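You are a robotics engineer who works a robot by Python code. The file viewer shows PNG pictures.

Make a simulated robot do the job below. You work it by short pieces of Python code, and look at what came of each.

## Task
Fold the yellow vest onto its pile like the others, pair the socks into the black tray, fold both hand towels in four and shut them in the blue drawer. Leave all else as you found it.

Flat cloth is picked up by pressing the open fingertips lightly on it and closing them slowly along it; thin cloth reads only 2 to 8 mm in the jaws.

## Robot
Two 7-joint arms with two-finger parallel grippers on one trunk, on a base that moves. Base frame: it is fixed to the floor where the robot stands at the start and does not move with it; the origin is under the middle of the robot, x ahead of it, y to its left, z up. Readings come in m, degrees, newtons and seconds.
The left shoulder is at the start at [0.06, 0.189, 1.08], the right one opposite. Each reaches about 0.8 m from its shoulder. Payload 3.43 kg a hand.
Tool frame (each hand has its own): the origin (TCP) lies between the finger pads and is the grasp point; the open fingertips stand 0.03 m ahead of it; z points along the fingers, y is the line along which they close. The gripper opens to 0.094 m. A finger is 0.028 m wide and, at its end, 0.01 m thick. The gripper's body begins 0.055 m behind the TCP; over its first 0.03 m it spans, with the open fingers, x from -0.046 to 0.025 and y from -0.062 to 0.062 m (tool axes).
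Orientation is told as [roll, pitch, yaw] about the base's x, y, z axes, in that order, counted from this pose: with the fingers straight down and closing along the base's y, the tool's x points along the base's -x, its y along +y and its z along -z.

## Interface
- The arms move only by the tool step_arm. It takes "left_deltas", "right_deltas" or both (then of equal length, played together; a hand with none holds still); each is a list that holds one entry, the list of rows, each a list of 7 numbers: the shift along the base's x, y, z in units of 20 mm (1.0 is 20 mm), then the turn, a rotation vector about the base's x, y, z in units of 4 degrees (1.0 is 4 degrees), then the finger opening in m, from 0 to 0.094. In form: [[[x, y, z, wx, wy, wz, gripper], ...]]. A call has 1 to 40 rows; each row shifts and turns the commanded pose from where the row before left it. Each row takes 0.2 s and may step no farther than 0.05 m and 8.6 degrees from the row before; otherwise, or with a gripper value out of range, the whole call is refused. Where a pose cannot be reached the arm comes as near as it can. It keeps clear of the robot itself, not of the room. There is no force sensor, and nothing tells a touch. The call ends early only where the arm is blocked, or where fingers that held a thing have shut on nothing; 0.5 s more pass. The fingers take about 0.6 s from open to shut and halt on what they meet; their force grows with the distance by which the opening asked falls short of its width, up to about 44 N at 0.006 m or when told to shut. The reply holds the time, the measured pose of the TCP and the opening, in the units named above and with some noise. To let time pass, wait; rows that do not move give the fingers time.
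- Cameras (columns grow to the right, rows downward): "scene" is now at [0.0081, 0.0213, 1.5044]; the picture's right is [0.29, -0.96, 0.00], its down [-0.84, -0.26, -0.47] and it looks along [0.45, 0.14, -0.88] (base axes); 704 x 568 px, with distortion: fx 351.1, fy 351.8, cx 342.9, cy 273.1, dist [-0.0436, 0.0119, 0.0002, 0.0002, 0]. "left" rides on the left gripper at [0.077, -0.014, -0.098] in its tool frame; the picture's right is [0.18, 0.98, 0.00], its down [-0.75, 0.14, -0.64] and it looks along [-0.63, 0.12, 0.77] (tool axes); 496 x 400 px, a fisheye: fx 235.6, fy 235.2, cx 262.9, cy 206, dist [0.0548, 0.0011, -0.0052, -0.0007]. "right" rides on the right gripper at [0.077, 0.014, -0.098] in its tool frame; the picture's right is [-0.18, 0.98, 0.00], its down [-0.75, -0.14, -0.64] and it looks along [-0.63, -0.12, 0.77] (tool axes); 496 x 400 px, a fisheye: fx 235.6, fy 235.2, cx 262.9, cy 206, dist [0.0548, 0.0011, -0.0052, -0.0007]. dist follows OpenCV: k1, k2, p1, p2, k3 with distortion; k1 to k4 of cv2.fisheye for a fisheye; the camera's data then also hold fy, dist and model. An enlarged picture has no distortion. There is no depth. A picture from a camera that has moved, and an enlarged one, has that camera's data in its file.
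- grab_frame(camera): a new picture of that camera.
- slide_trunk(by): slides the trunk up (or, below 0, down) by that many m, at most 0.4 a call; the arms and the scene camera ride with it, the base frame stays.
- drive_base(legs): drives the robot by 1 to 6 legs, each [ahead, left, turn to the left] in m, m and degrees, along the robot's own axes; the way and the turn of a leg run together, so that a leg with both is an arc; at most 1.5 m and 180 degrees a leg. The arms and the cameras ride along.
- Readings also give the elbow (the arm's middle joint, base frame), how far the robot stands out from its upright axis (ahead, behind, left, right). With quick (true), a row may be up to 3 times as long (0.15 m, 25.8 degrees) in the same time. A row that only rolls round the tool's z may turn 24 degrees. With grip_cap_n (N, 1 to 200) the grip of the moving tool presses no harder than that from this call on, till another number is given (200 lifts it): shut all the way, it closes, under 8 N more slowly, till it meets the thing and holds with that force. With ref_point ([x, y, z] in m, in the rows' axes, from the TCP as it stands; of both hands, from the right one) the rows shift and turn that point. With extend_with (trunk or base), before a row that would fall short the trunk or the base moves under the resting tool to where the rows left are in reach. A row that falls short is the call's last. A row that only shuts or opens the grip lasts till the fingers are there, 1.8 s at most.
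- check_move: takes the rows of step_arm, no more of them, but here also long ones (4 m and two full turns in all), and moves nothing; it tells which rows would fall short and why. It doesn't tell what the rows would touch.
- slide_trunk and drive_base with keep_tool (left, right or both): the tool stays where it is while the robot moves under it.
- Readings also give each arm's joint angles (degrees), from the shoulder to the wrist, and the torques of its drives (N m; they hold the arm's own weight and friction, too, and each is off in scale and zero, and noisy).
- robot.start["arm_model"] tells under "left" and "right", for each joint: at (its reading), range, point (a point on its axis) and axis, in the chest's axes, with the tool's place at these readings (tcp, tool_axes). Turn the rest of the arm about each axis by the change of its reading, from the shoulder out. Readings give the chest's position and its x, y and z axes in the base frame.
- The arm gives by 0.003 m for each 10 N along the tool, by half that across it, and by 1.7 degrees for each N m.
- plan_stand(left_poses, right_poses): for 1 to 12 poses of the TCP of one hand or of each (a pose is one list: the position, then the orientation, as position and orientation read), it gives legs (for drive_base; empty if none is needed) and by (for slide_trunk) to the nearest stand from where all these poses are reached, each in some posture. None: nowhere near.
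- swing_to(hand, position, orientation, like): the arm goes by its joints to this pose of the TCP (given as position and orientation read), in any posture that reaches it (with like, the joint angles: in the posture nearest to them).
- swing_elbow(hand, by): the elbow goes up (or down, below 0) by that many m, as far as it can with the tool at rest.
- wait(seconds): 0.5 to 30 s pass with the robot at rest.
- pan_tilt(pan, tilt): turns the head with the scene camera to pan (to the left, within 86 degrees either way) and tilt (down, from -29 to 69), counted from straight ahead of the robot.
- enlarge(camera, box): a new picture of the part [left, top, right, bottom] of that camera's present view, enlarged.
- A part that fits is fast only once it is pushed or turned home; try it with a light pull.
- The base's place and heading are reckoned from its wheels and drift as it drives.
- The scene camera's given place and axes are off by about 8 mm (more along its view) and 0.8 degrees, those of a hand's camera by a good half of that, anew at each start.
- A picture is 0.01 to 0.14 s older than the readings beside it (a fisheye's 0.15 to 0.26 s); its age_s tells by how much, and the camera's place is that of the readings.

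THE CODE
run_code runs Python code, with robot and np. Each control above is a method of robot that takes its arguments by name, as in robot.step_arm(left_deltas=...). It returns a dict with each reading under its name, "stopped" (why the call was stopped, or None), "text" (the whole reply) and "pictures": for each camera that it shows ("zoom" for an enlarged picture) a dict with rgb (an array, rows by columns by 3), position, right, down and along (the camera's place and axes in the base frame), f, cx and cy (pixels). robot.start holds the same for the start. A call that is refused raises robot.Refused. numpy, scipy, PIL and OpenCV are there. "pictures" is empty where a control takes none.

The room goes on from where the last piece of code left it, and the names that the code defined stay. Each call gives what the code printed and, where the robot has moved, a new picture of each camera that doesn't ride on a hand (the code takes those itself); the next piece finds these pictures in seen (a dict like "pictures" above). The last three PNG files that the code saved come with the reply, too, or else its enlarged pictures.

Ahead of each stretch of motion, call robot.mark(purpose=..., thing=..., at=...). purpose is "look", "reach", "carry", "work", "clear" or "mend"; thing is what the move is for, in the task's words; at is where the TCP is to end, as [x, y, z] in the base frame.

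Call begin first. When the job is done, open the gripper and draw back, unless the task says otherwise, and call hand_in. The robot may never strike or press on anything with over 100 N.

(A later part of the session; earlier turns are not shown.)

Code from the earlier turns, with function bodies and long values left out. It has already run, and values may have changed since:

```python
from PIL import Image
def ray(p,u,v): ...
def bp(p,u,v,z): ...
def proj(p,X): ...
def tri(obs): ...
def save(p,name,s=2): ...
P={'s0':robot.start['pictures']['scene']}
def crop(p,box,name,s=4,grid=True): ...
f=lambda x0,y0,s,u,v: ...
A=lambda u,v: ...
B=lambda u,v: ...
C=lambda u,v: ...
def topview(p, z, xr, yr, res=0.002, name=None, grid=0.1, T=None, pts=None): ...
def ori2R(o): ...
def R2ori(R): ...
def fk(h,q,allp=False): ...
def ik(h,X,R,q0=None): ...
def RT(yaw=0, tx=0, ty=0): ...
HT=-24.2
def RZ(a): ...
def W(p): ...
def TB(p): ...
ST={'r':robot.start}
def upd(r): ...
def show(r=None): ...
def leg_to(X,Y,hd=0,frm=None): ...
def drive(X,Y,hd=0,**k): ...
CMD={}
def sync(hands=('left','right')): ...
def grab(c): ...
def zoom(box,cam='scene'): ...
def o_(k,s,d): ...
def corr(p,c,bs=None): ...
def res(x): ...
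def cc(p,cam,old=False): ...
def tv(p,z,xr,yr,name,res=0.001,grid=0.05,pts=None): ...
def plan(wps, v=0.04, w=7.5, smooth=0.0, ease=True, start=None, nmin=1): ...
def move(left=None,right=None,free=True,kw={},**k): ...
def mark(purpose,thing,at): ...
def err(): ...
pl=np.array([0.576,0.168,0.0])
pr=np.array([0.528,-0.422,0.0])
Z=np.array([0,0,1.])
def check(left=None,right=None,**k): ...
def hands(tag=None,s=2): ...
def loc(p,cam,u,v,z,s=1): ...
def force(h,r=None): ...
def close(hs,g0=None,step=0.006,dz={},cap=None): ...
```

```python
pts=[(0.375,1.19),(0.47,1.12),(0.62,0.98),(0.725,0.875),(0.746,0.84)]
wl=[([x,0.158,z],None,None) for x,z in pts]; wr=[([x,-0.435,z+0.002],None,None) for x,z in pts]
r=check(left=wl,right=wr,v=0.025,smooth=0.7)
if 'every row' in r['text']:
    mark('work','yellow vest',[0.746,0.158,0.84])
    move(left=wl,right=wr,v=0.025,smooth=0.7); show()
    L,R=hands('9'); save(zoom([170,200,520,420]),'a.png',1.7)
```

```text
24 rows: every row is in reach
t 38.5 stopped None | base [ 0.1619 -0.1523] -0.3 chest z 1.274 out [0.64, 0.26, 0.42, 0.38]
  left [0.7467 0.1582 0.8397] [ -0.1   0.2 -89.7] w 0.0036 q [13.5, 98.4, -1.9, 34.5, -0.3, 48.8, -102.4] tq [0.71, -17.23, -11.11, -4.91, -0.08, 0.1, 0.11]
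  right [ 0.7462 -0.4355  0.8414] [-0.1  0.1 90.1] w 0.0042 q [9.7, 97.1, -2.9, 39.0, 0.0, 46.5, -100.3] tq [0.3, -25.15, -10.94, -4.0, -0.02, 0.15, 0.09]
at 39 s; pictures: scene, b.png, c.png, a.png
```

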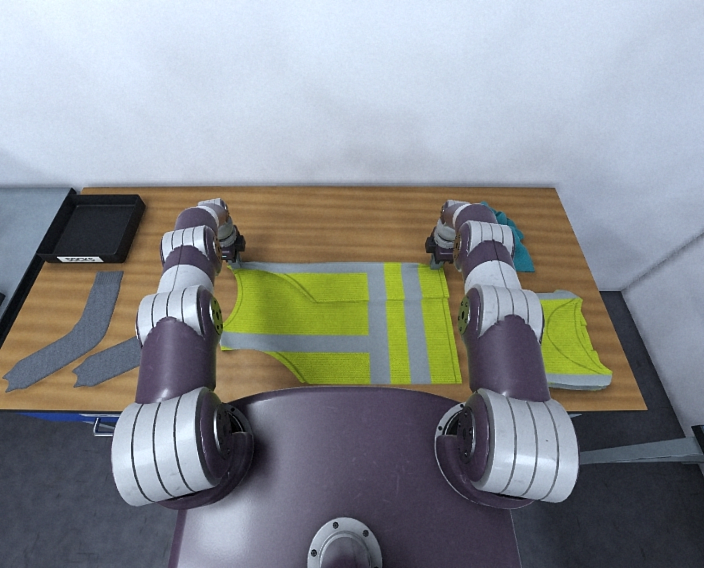

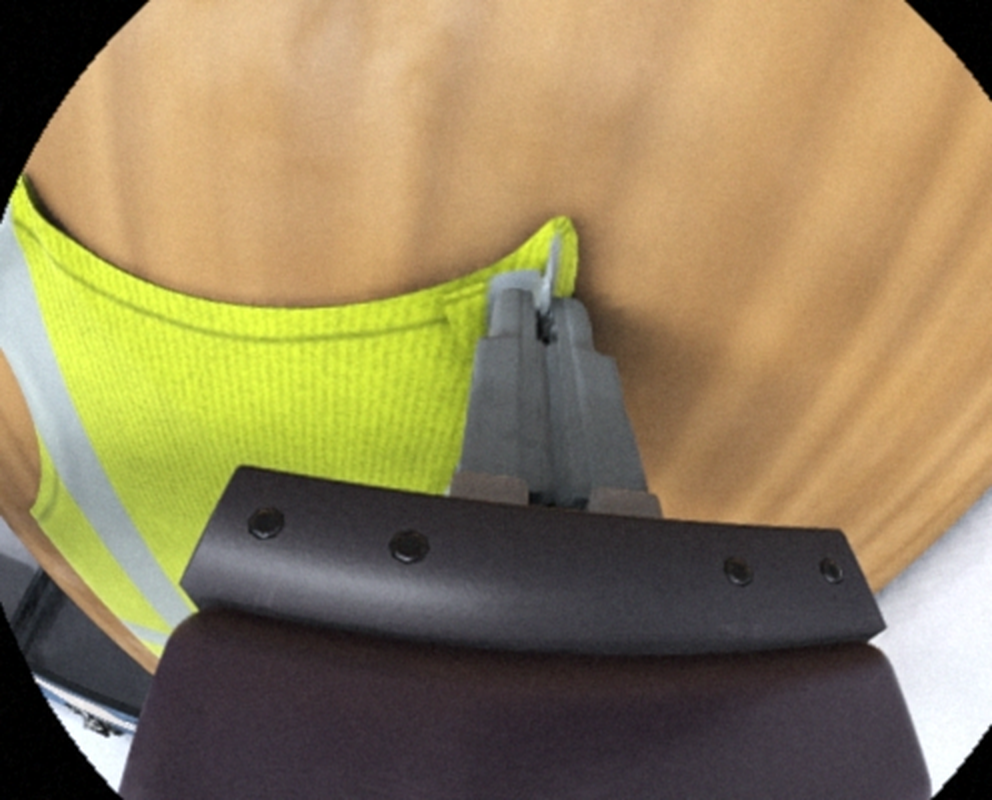

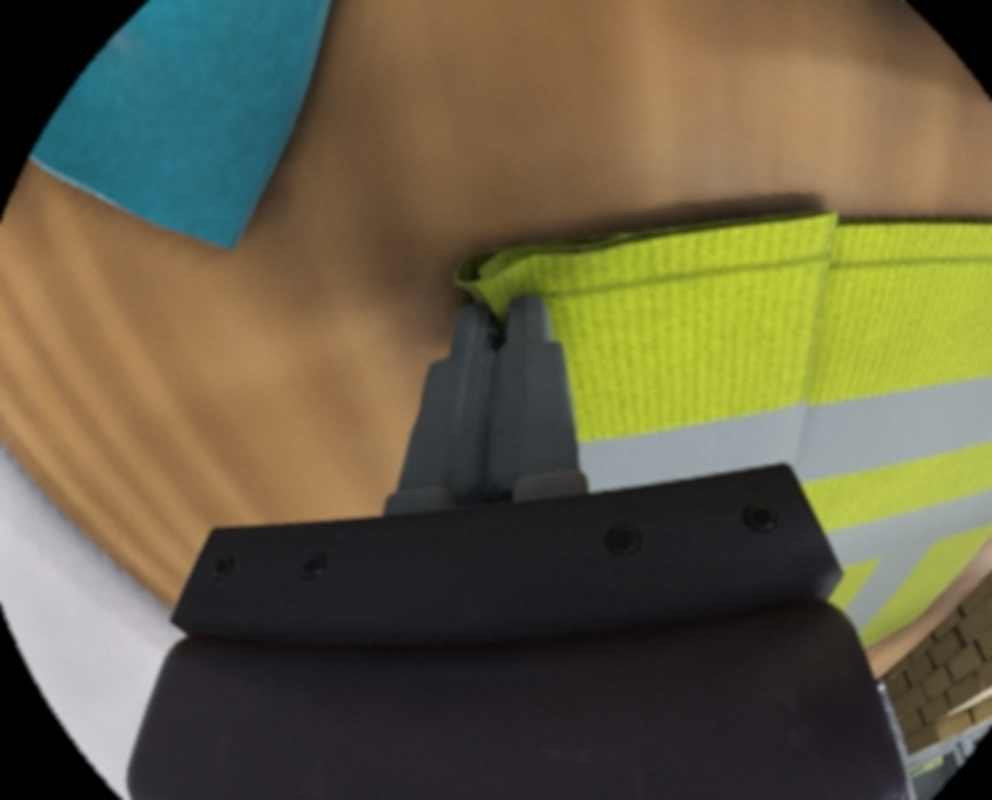

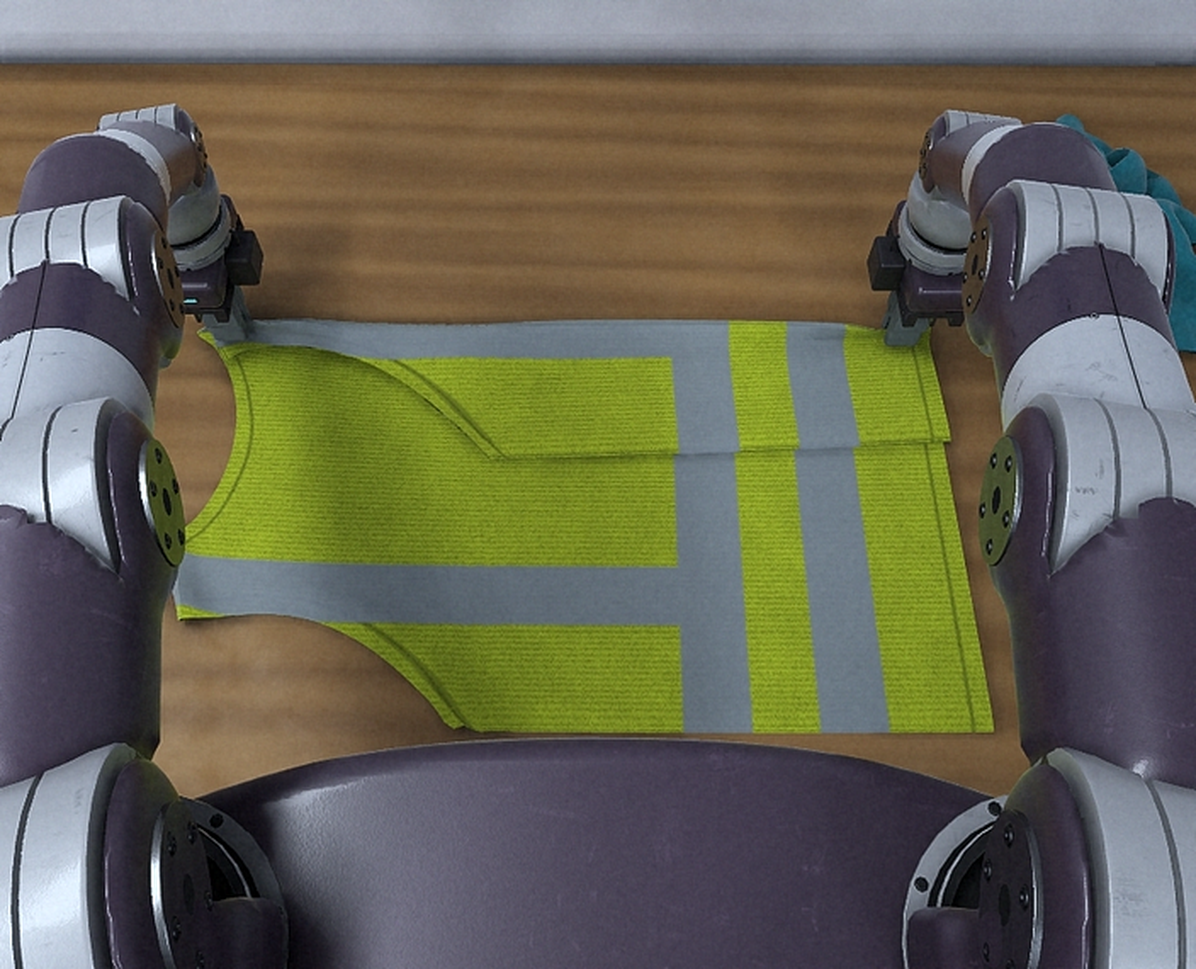

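```python
mark('clear','yellow vest',[0.70,0.15,0.92])
a=CMD['left'][0].copy();b=CMD['right'][0].copy()
move(left=[(a+[0,0,0.001],None,0.016),(a+[0,0,0.004],None,0.03)],right=[(b+[0,0,0.001],None,0.016),(b+[0,0,0.004],None,0.03)],nmin=3,free=False)
move(left=[(a+[-0.005,0,0.04],None,0.035),([0.66,0.16,0.93],None,0.035)],right=[(b+[-0.005,0,0.04],None,0.035),([0.66,-0.435,0.93],None,0.035)],smooth=0.5)
P['z10']=zoom([190,220,500,410]); 
tv(cc(P['z10'],'scene'),0.803,(0.3,0.85),(-0.55,0.3),'a.png',res=0.0007)
L,R=hands('10')
```

```text
at 46 s; pictures: scene, a.png, b.png, c.png
```

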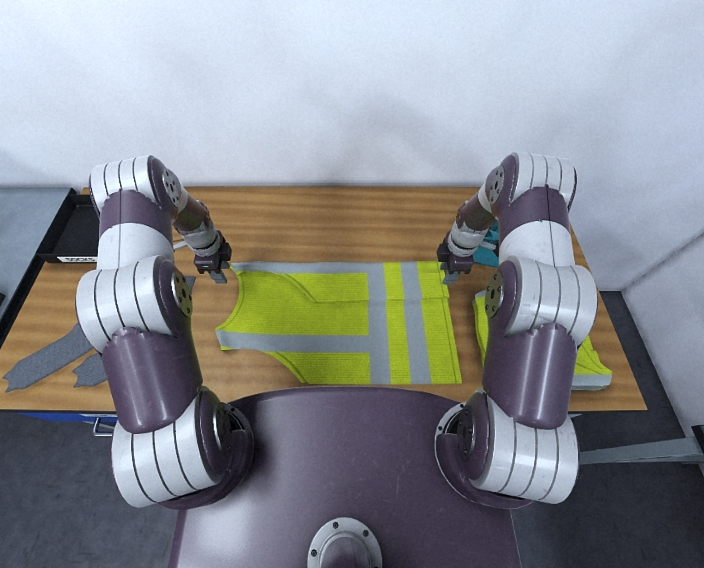

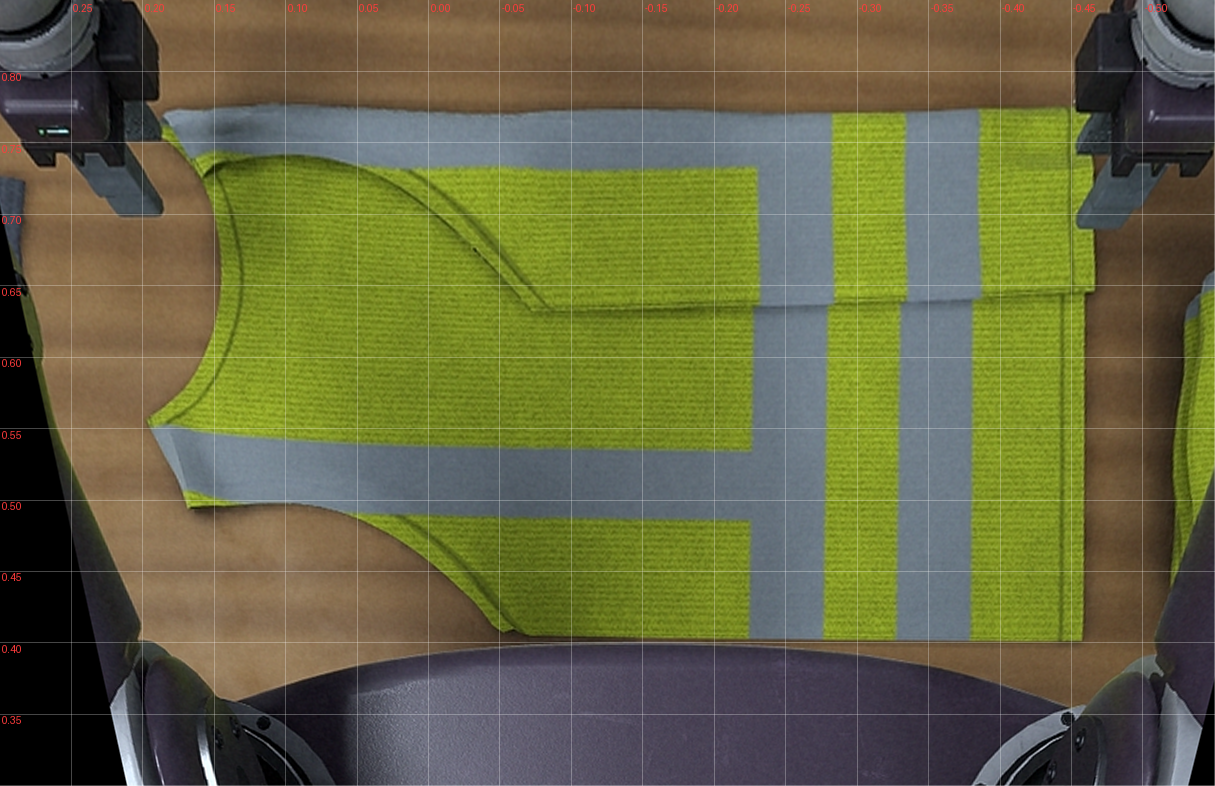

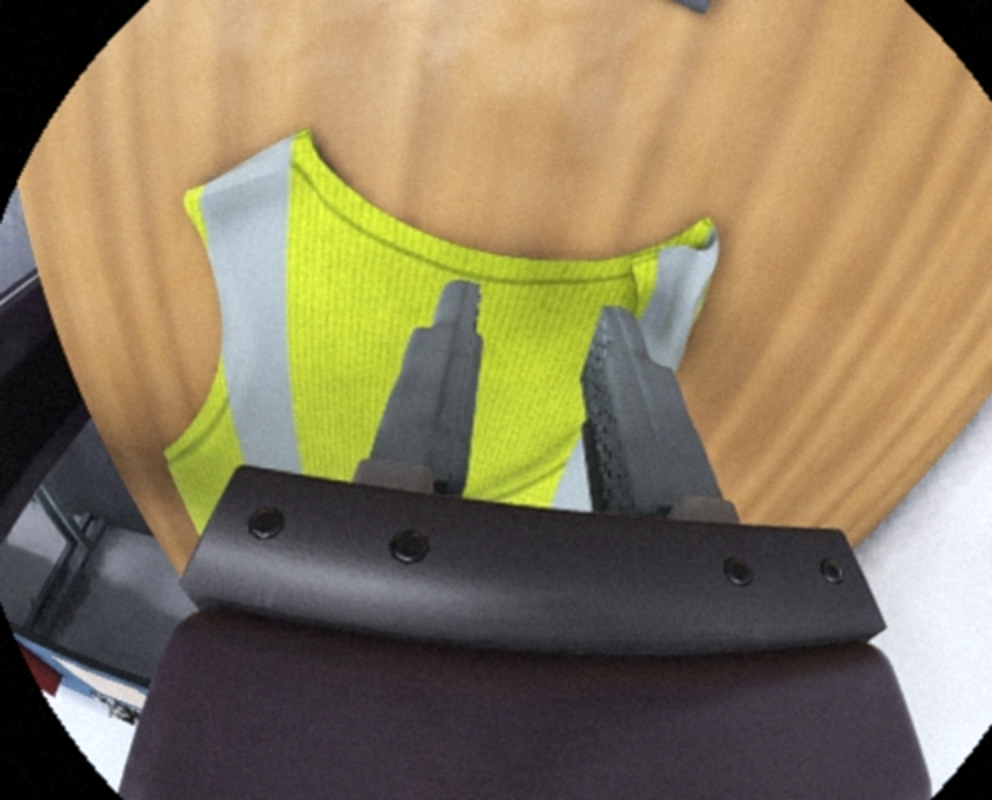

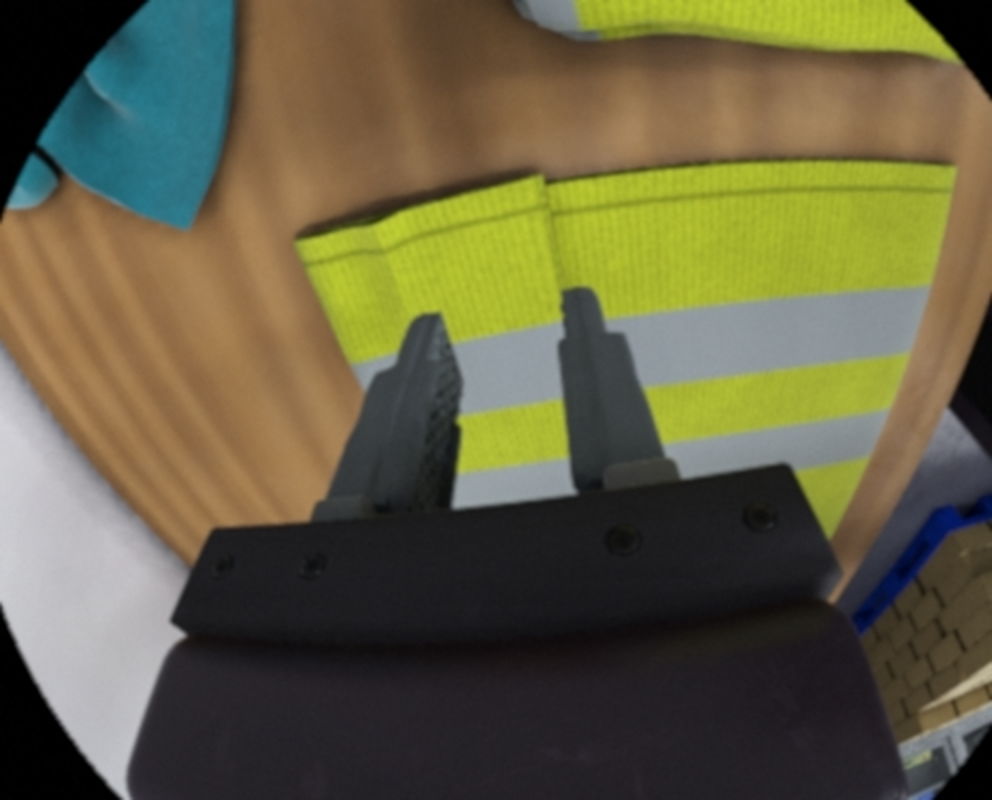

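```python
def tip2tcp(t,R): return np.array(t,float)-0.03*R[:,2]
def Rrad(h,p,yaw,tilt):
    # tool tilted in the arm's own plane (tilt>0: fingers point away from the shoulder)
    b=ST['r']['robot x, y, heading']; sh=TB([b[0],b[1],0])+RZ(b[2]-HT)@[0.059,0.189 if h=='left' else -0.189,0]
    d=np.array(p[:2])-sh[:2]; d/=np.linalg.norm(d)
    return RT(yaw,tilt*d[0],tilt*d[1])
def touch(hs,want=0.0028,tol=0.0011,maxit=4):
    # settle the press on the surface: the arm's give tells the force
    for it in range(maxit):
        e=err(); d={h:e[h][2]/1000 for h in hs}; mv={}
        for h in hs:
            if d[h]<want-tol: mv[h]=[(CMD[h][0]-Z*(0.003 if d[h]<0.0012 else want-d[h]),None,None)]
            elif d[h]>want+0.0025: mv[h]=[(CMD[h][0]+Z*(d[h]-want),None,None)]
        print('  give mm',{h:round(d[h]*1000,1) for h in hs},'z',{h:ST['r'][h+'_position'][2] for h in hs})
        if not mv: return True
        move(**mv,free=False)
    return False
pl=np.array([0.423,-0.078,0]);pr=np.array([0.421,-0.435,0])
wl=[([0.47,-0.03,0.90],RT(-90),0.03),(pl+Z*0.865,None,None),(pl+Z*0.836,None,None)]
wr=[([0.47,-0.435,0.90],RT(90),0.03),(pr+Z*0.868,None,None),(pr+Z*0.839,None,None)]
fl=[(tip2tcp([0.5,-0.078,0.86],RT(-90)),RT(-90),None),(tip2tcp([0.575,-0.078,0.815],Rrad('left',[0.575,-0.078],-90,-30)),Rrad('left',[0.575,-0.078],-90,-30),None)]
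fr=[(tip2tcp([0.5,-0.435,0.86],RT(90)),RT(90),None),(tip2tcp([0.575,-0.435,0.815],Rrad('right',[0.575,-0.435],90,-30)),Rrad('right',[0.575,-0.435],90,-30),None)]
r=check(left=wl+fl,right=wr+fr,v=0.02)
if 'every row' in r['text']:
    mark('reach','yellow vest',pl+Z*0.83)
    move(left=wl,right=wr,smooth=0.5); show(); print(err())
    L,R=hands('11')
    print(loc(R,'right',836,198,0.803,2))
```

```text
31 rows: left hand would fall short: row 31 (row 31: joint 6 at its end (1 is at the shoulder); short by 0.007 m and 2.0 degrees; no clear posture reaches the last pose from here; it does with the base 0.1 m ahead and 0.0 to the left; it does with the tool turned by [4.0, -13.0, -7.0] degrees about the base axes; with extend_with the robot looks for a place from which the rows are in reach)
right hand would fall short: row 31 (row 31: joint 6 at its end (1 is at the shoulder); short by 0.007 m and 2.0 degrees; no clear posture reaches the last pose from here; it does with the base 0.1 m ahead and 0.0 to the left; it does with the tool turned by [-7.0, -13.0, -2.0] degrees about the base axes; with extend_with the robot looks for a place from which the rows are in reach)
    left at [ 0.5893 -0.0826  0.841 ]
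    right at [ 0.5895 -0.4388  0.841 ]
at 46 s; pictures: scene
```

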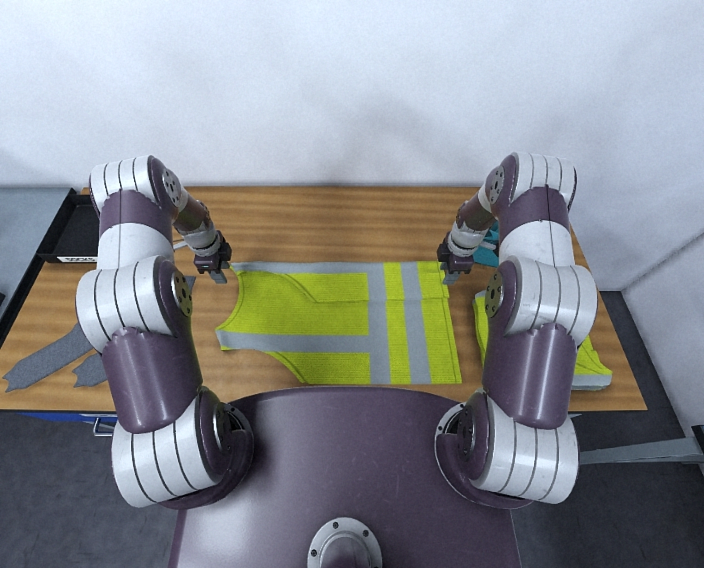

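```python
mark('reach','yellow vest',pl+Z*0.83)
move(left=wl,right=wr,smooth=0.5); show(); print(err())
L,R=hands('11')
def tips_overlay(p,cam,h,ztab,name,xr,yr):
    X=CMD[h][0];R_=CMD[h][1];g=CMD[h][2]
    pts=[X+R_@[a,b,0.03] for a in(-0.014,0.014) for b in (-g/2-0.01,-g/2,g/2,g/2+0.01)]
    tv(cc(p,cam),ztab,(X[0]-xr,X[0]+xr),(X[1]-yr,X[1]+yr),name,res=0.0003,grid=0.02,pts=pts)
tips_overlay(L,'left','left',0.802,'a.png',0.1,0.12); tips_overlay(R,'right','right',0.804,'d.png',0.1,0.12)
def cat(ns,name):
    ims=[Image.open(n) for n in ns]; I=Image.new('RGB',(sum(i.width for i in ims),max(i.height for i in ims))); x=0
    for i in ims: I.paste(i,(x,0)); x+=i.width
    I.save(name)
import os
cat(['a.png','d.png'],'a.png'); os.remove('d.png')
```

```text
t 49.3 stopped None | base [ 0.1619 -0.1523] -0.3 chest z 1.2736 out [0.4, 0.26, 0.28, 0.38]
  left [ 0.4251 -0.0779  0.8361] [ -0.3   0.2 -90. ] w 0.0318 q [-28.8, 60.0, 33.8, 106.1, 0.1, -19.7, -60.7] tq [0.15, -11.44, -5.12, 1.02, 0.08, 0.06, 0.04]
  right [ 0.4215 -0.4358  0.8392] [-0.1 -0.1 89.7] w 0.0288 q [24.4, 59.4, 34.6, 108.0, -0.2, -22.1, -114.5] tq [-0.02, -15.97, -4.89, 0.57, 0.01, 0.11, 0.13]
{'left': array([2.1, 0.1, 0.1]), 'right': array([ 0.5, -0.8,  0.2])}
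at 49 s; pictures: scene, b.png, c.png, a.png
```

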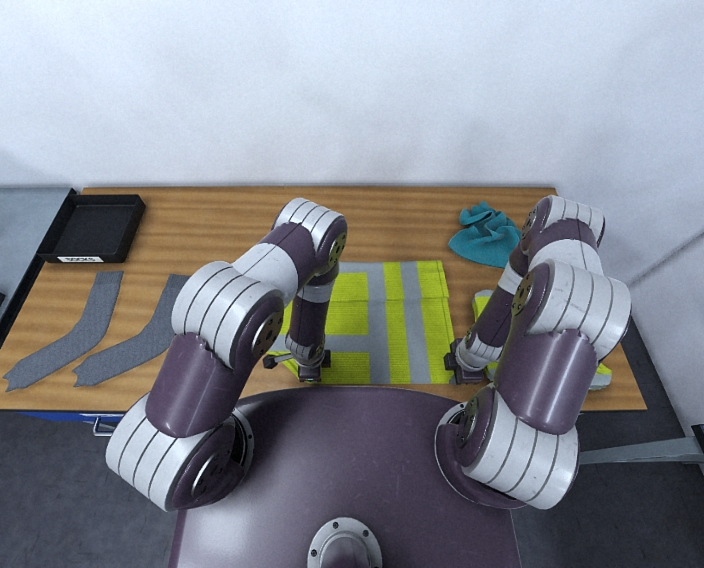

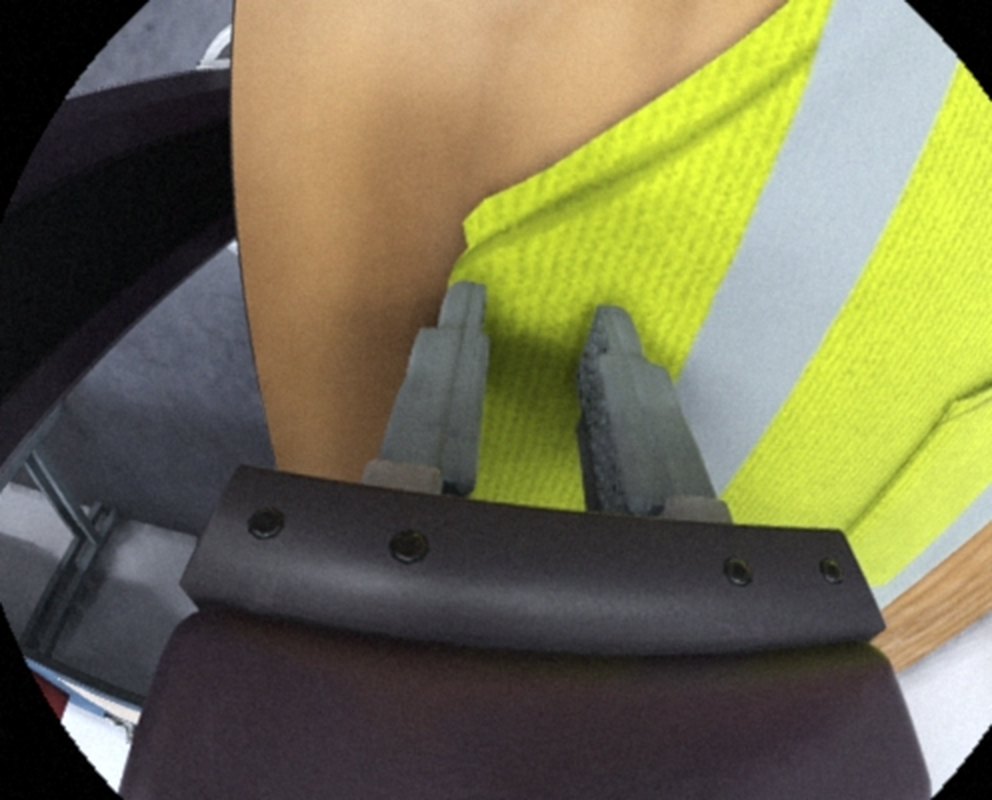

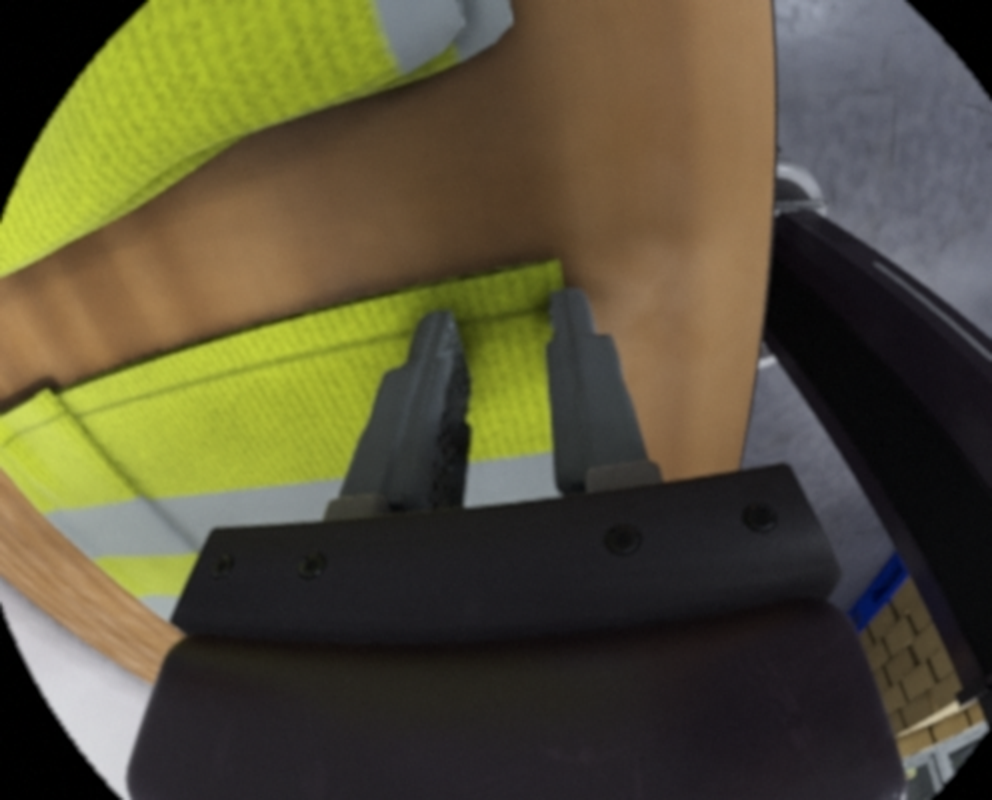

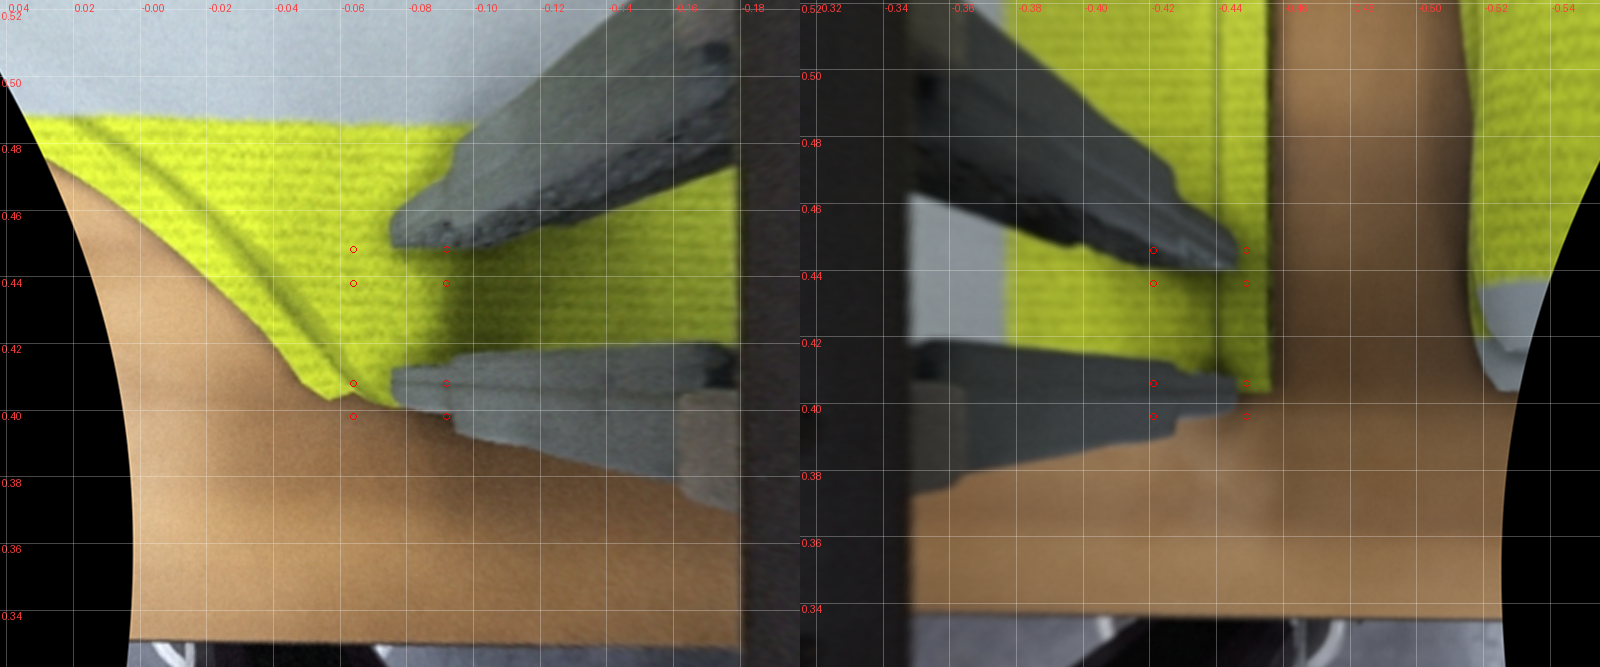

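```python
pr=pr+[0.004,0,0]
move(left=[(pl+Z*0.828,None,None)],right=[(pr+Z*0.831,None,None)],free=False,v=0.005)
touch(['left','right'])
mark('work','yellow vest',pl+Z*0.83)
close(['left','right'])
L,R=hands('12'); P['z12']=zoom([190,220,500,410]); 
tv(cc(P['z12'],'scene'),0.803,(0.3,0.85),(-0.55,0.3),'a.png',res=0.0007)
```

```text
give mm {'left': np.float64(3.3), 'right': np.float64(1.4)} z {'left': 0.8313, 'right': 0.8324}
  give mm {'left': np.float64(3.3), 'right': np.float64(2.5)} z {'left': 0.8313, 'right': 0.8321}
closed {'left': 0.0132, 'right': 0.0084} stopped in row 4 (right hand): the held thing left the tool; the commanded pose is now the measured one {'left': array([ 2.8, -0.5,  3.9]), 'right': array([ 1.8, -0.1,  3.8])}
at 53 s; pictures: scene, b.png, c.png, a.png
```

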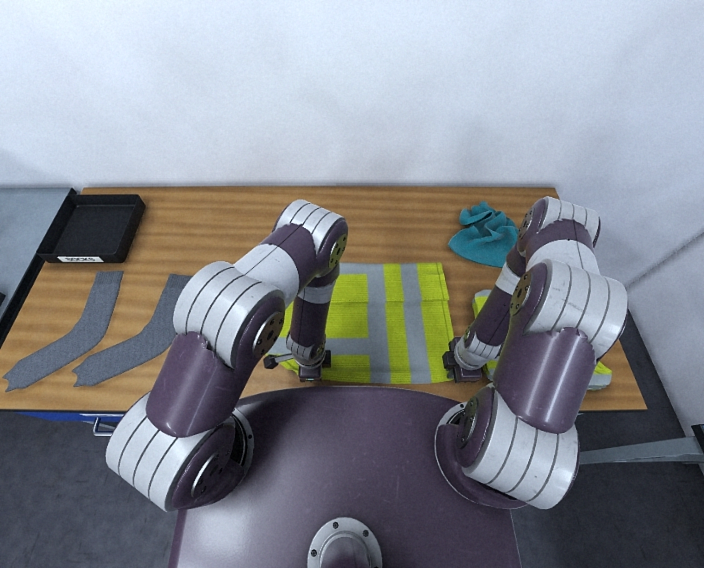

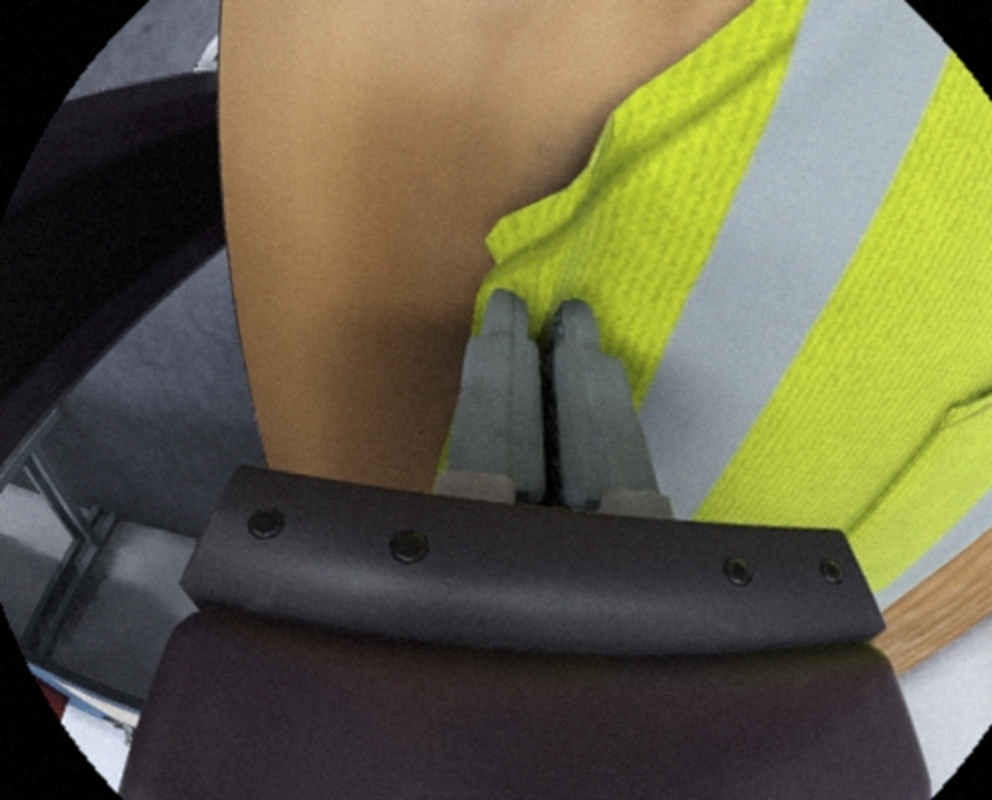

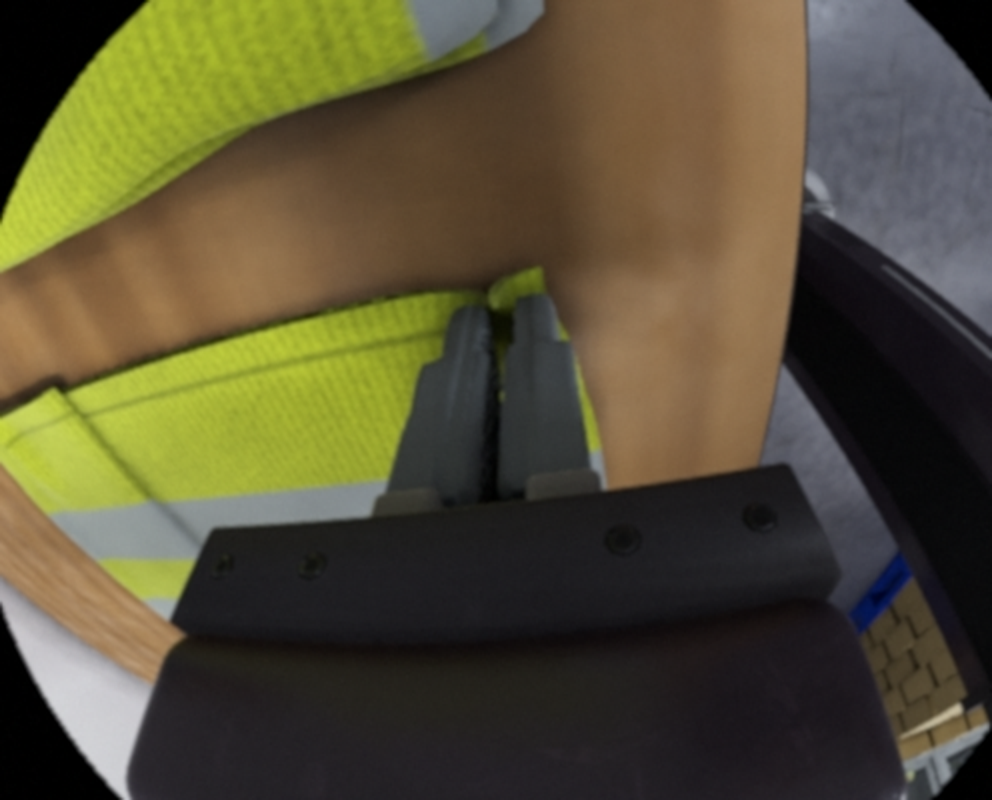

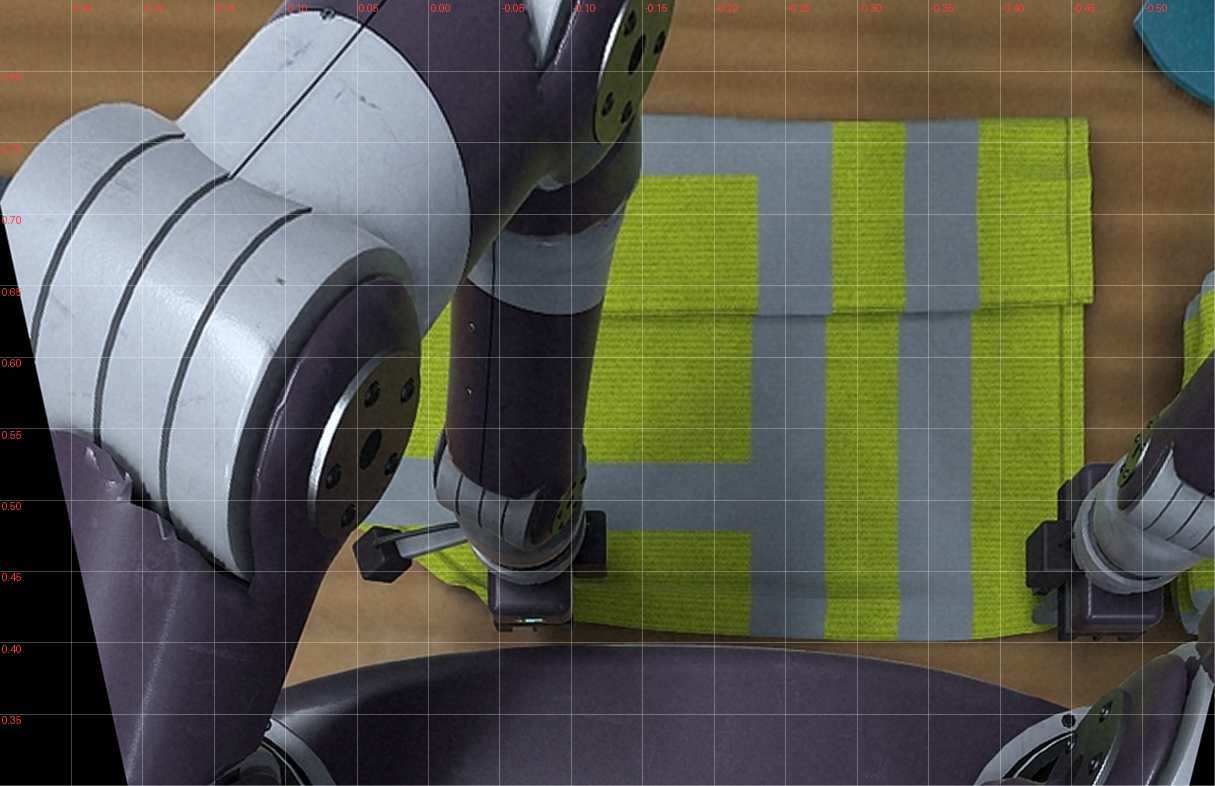

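```python
sync()
r=upd(robot.step_arm(left_deltas=[[[0,0,-0.1,0,0,0,0.007],[0,0,0,0,0,0,0.0],[0,0,0,0,0,0,0.0]]],right_deltas=[[[0,0,-0.1,0,0,0,0.0],[0,0,0,0,0,0,0.0],[0,0,0,0,0,0,0.0]]]))
for h in CMD: CMD[h][0]=CMD[h][0]-Z*0.002; CMD[h][2]=0.0
show(); print(err()); L,R=hands('13')
```

```text
t 54.2 stopped None | base [ 0.1619 -0.1523] -0.3 chest z 1.2736 out [0.4, 0.26, 0.28, 0.38]
  left [ 0.4252 -0.0781  0.8314] [  0.    0.4 -90.1] w 0.0039 q [-28.9, 61.0, 33.8, 105.1, 0.8, -19.8, -61.4] tq [0.57, -9.55, -4.0, 1.02, 0.08, 0.24, 0.08]
  right [ 0.4259 -0.4354  0.8326] [-0.4  0.  90. ] w 0.0021 q [23.9, 60.7, 34.4, 106.3, -0.4, -21.8, -114.1] tq [-0.17, -13.06, -4.3, 0.1, 0.01, 0.12, 0.08]
{'left': array([-0.6,  0.4,  1.5]), 'right': array([-0.9, -0.3,  1.2])}
at 54 s; pictures: scene, b.png, c.png
```

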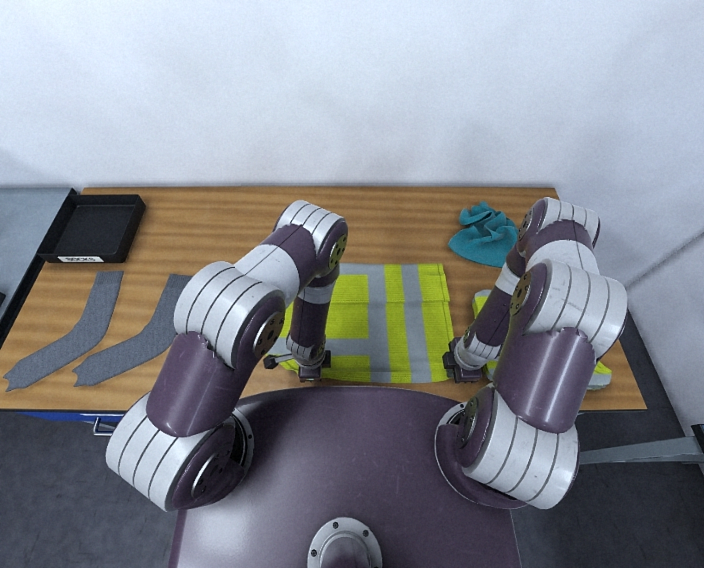

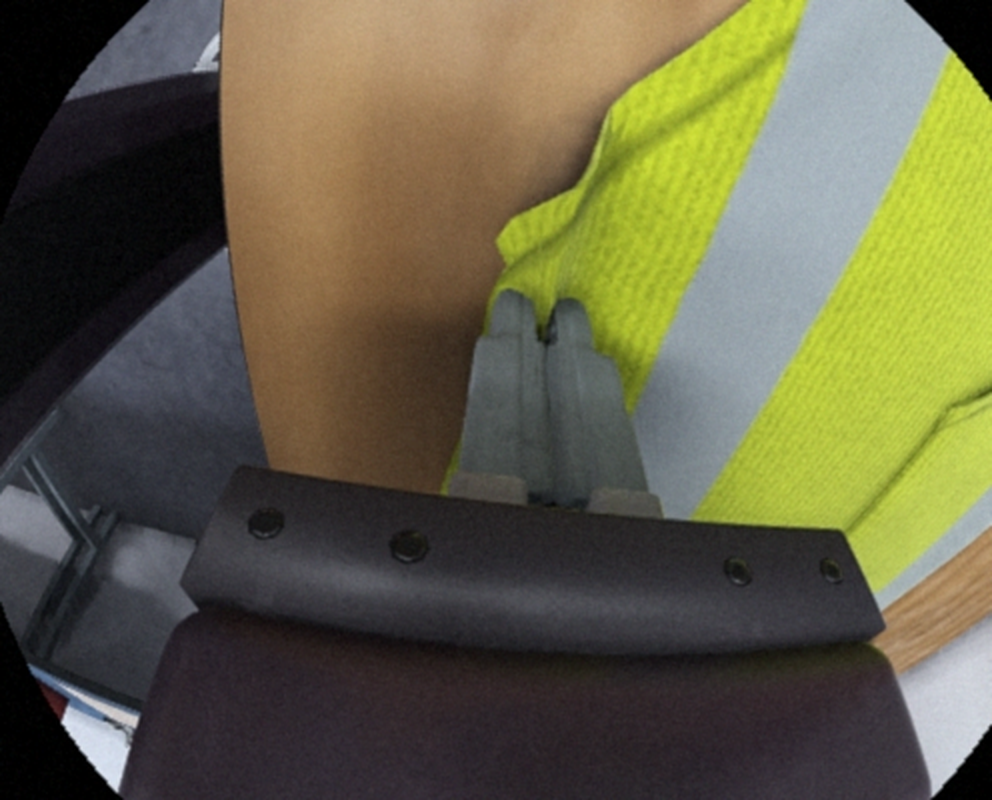

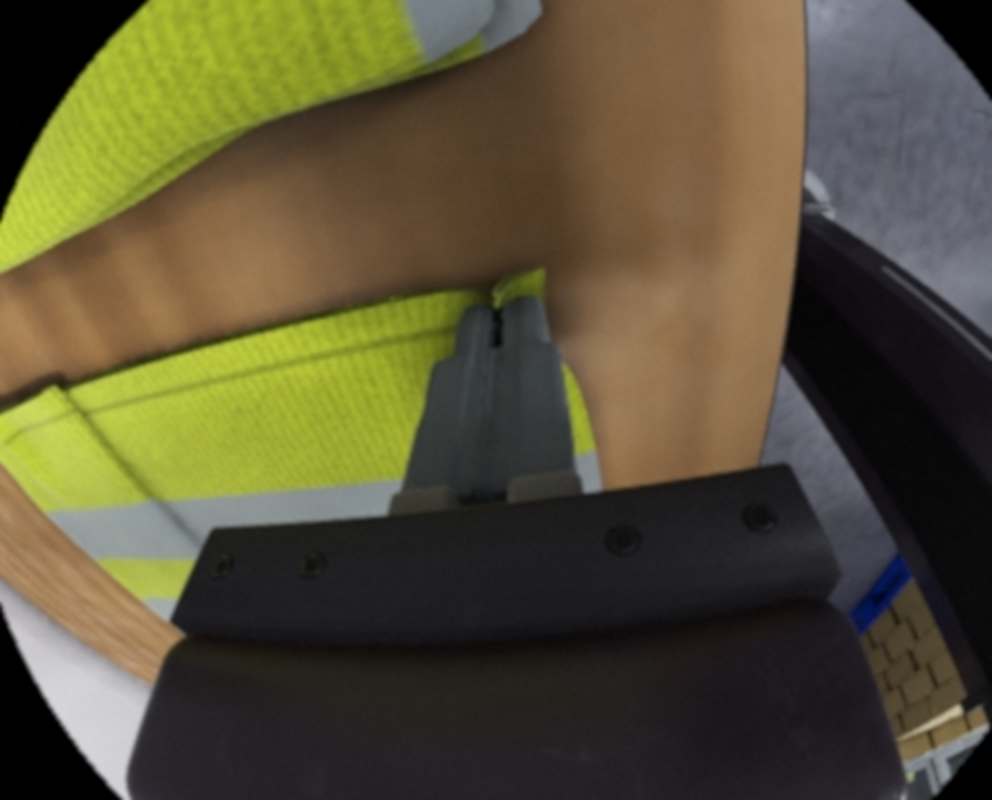

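```python
def arc(h,Y,yaw,pts):
    out=[]
    for x,z,t in pts:
        R_=Rrad(h,[x,Y],yaw,t); out.append((tip2tcp([x,Y,z],R_),R_,None))
    return out
pts=[(0.430,0.818,0),(0.46,0.852,-3),(0.505,0.868,-10),(0.555,0.852,-18),(0.582,0.818,-23)]
fl=arc('left',-0.078,-90,pts); fr=arc('right',-0.436,90,[(x,z+0.002,t) for x,z,t in pts])
r=check(left=fl,right=fr,v=0.02,smooth=0.5)
if 'every row' in r['text']:
    mark('work','yellow vest',fl[-1][0])
    move(left=fl,right=fr,v=0.02,smooth=0.5); show()
    L,R=hands('14'); P['z14']=zoom([190,220,500,410]); 
    tv(cc(P['z14'],'scene'),0.806,(0.3,0.85),(-0.55,0.3),'a.png',res=0.0007)
```

```text
13 rows: every row is in reach
t 57.7 stopped None | base [ 0.1619 -0.1523] -0.3 chest z 1.277 out [0.57, 0.26, 0.27, 0.4]
  left [ 0.5926 -0.0815  0.8436] [-21.7   6.6 -91.3] w 0.0039 q [-17.1, 84.5, 3.8, 65.8, 0.1, 48.4, -72.5] tq [0.64, -15.8, -9.06, -2.61, -0.11, 0.69, 0.09]
  right [ 0.5936 -0.4388  0.8448] [22.5 -5.9 88.8] w 0.0021 q [14.1, 88.4, -4.7, 70.9, 0.2, 48.4, -104.8] tq [-0.33, -23.68, -8.42, -2.14, -0.01, 0.61, 0.13]
at 58 s; pictures: scene, b.png, c.png, a.png
```

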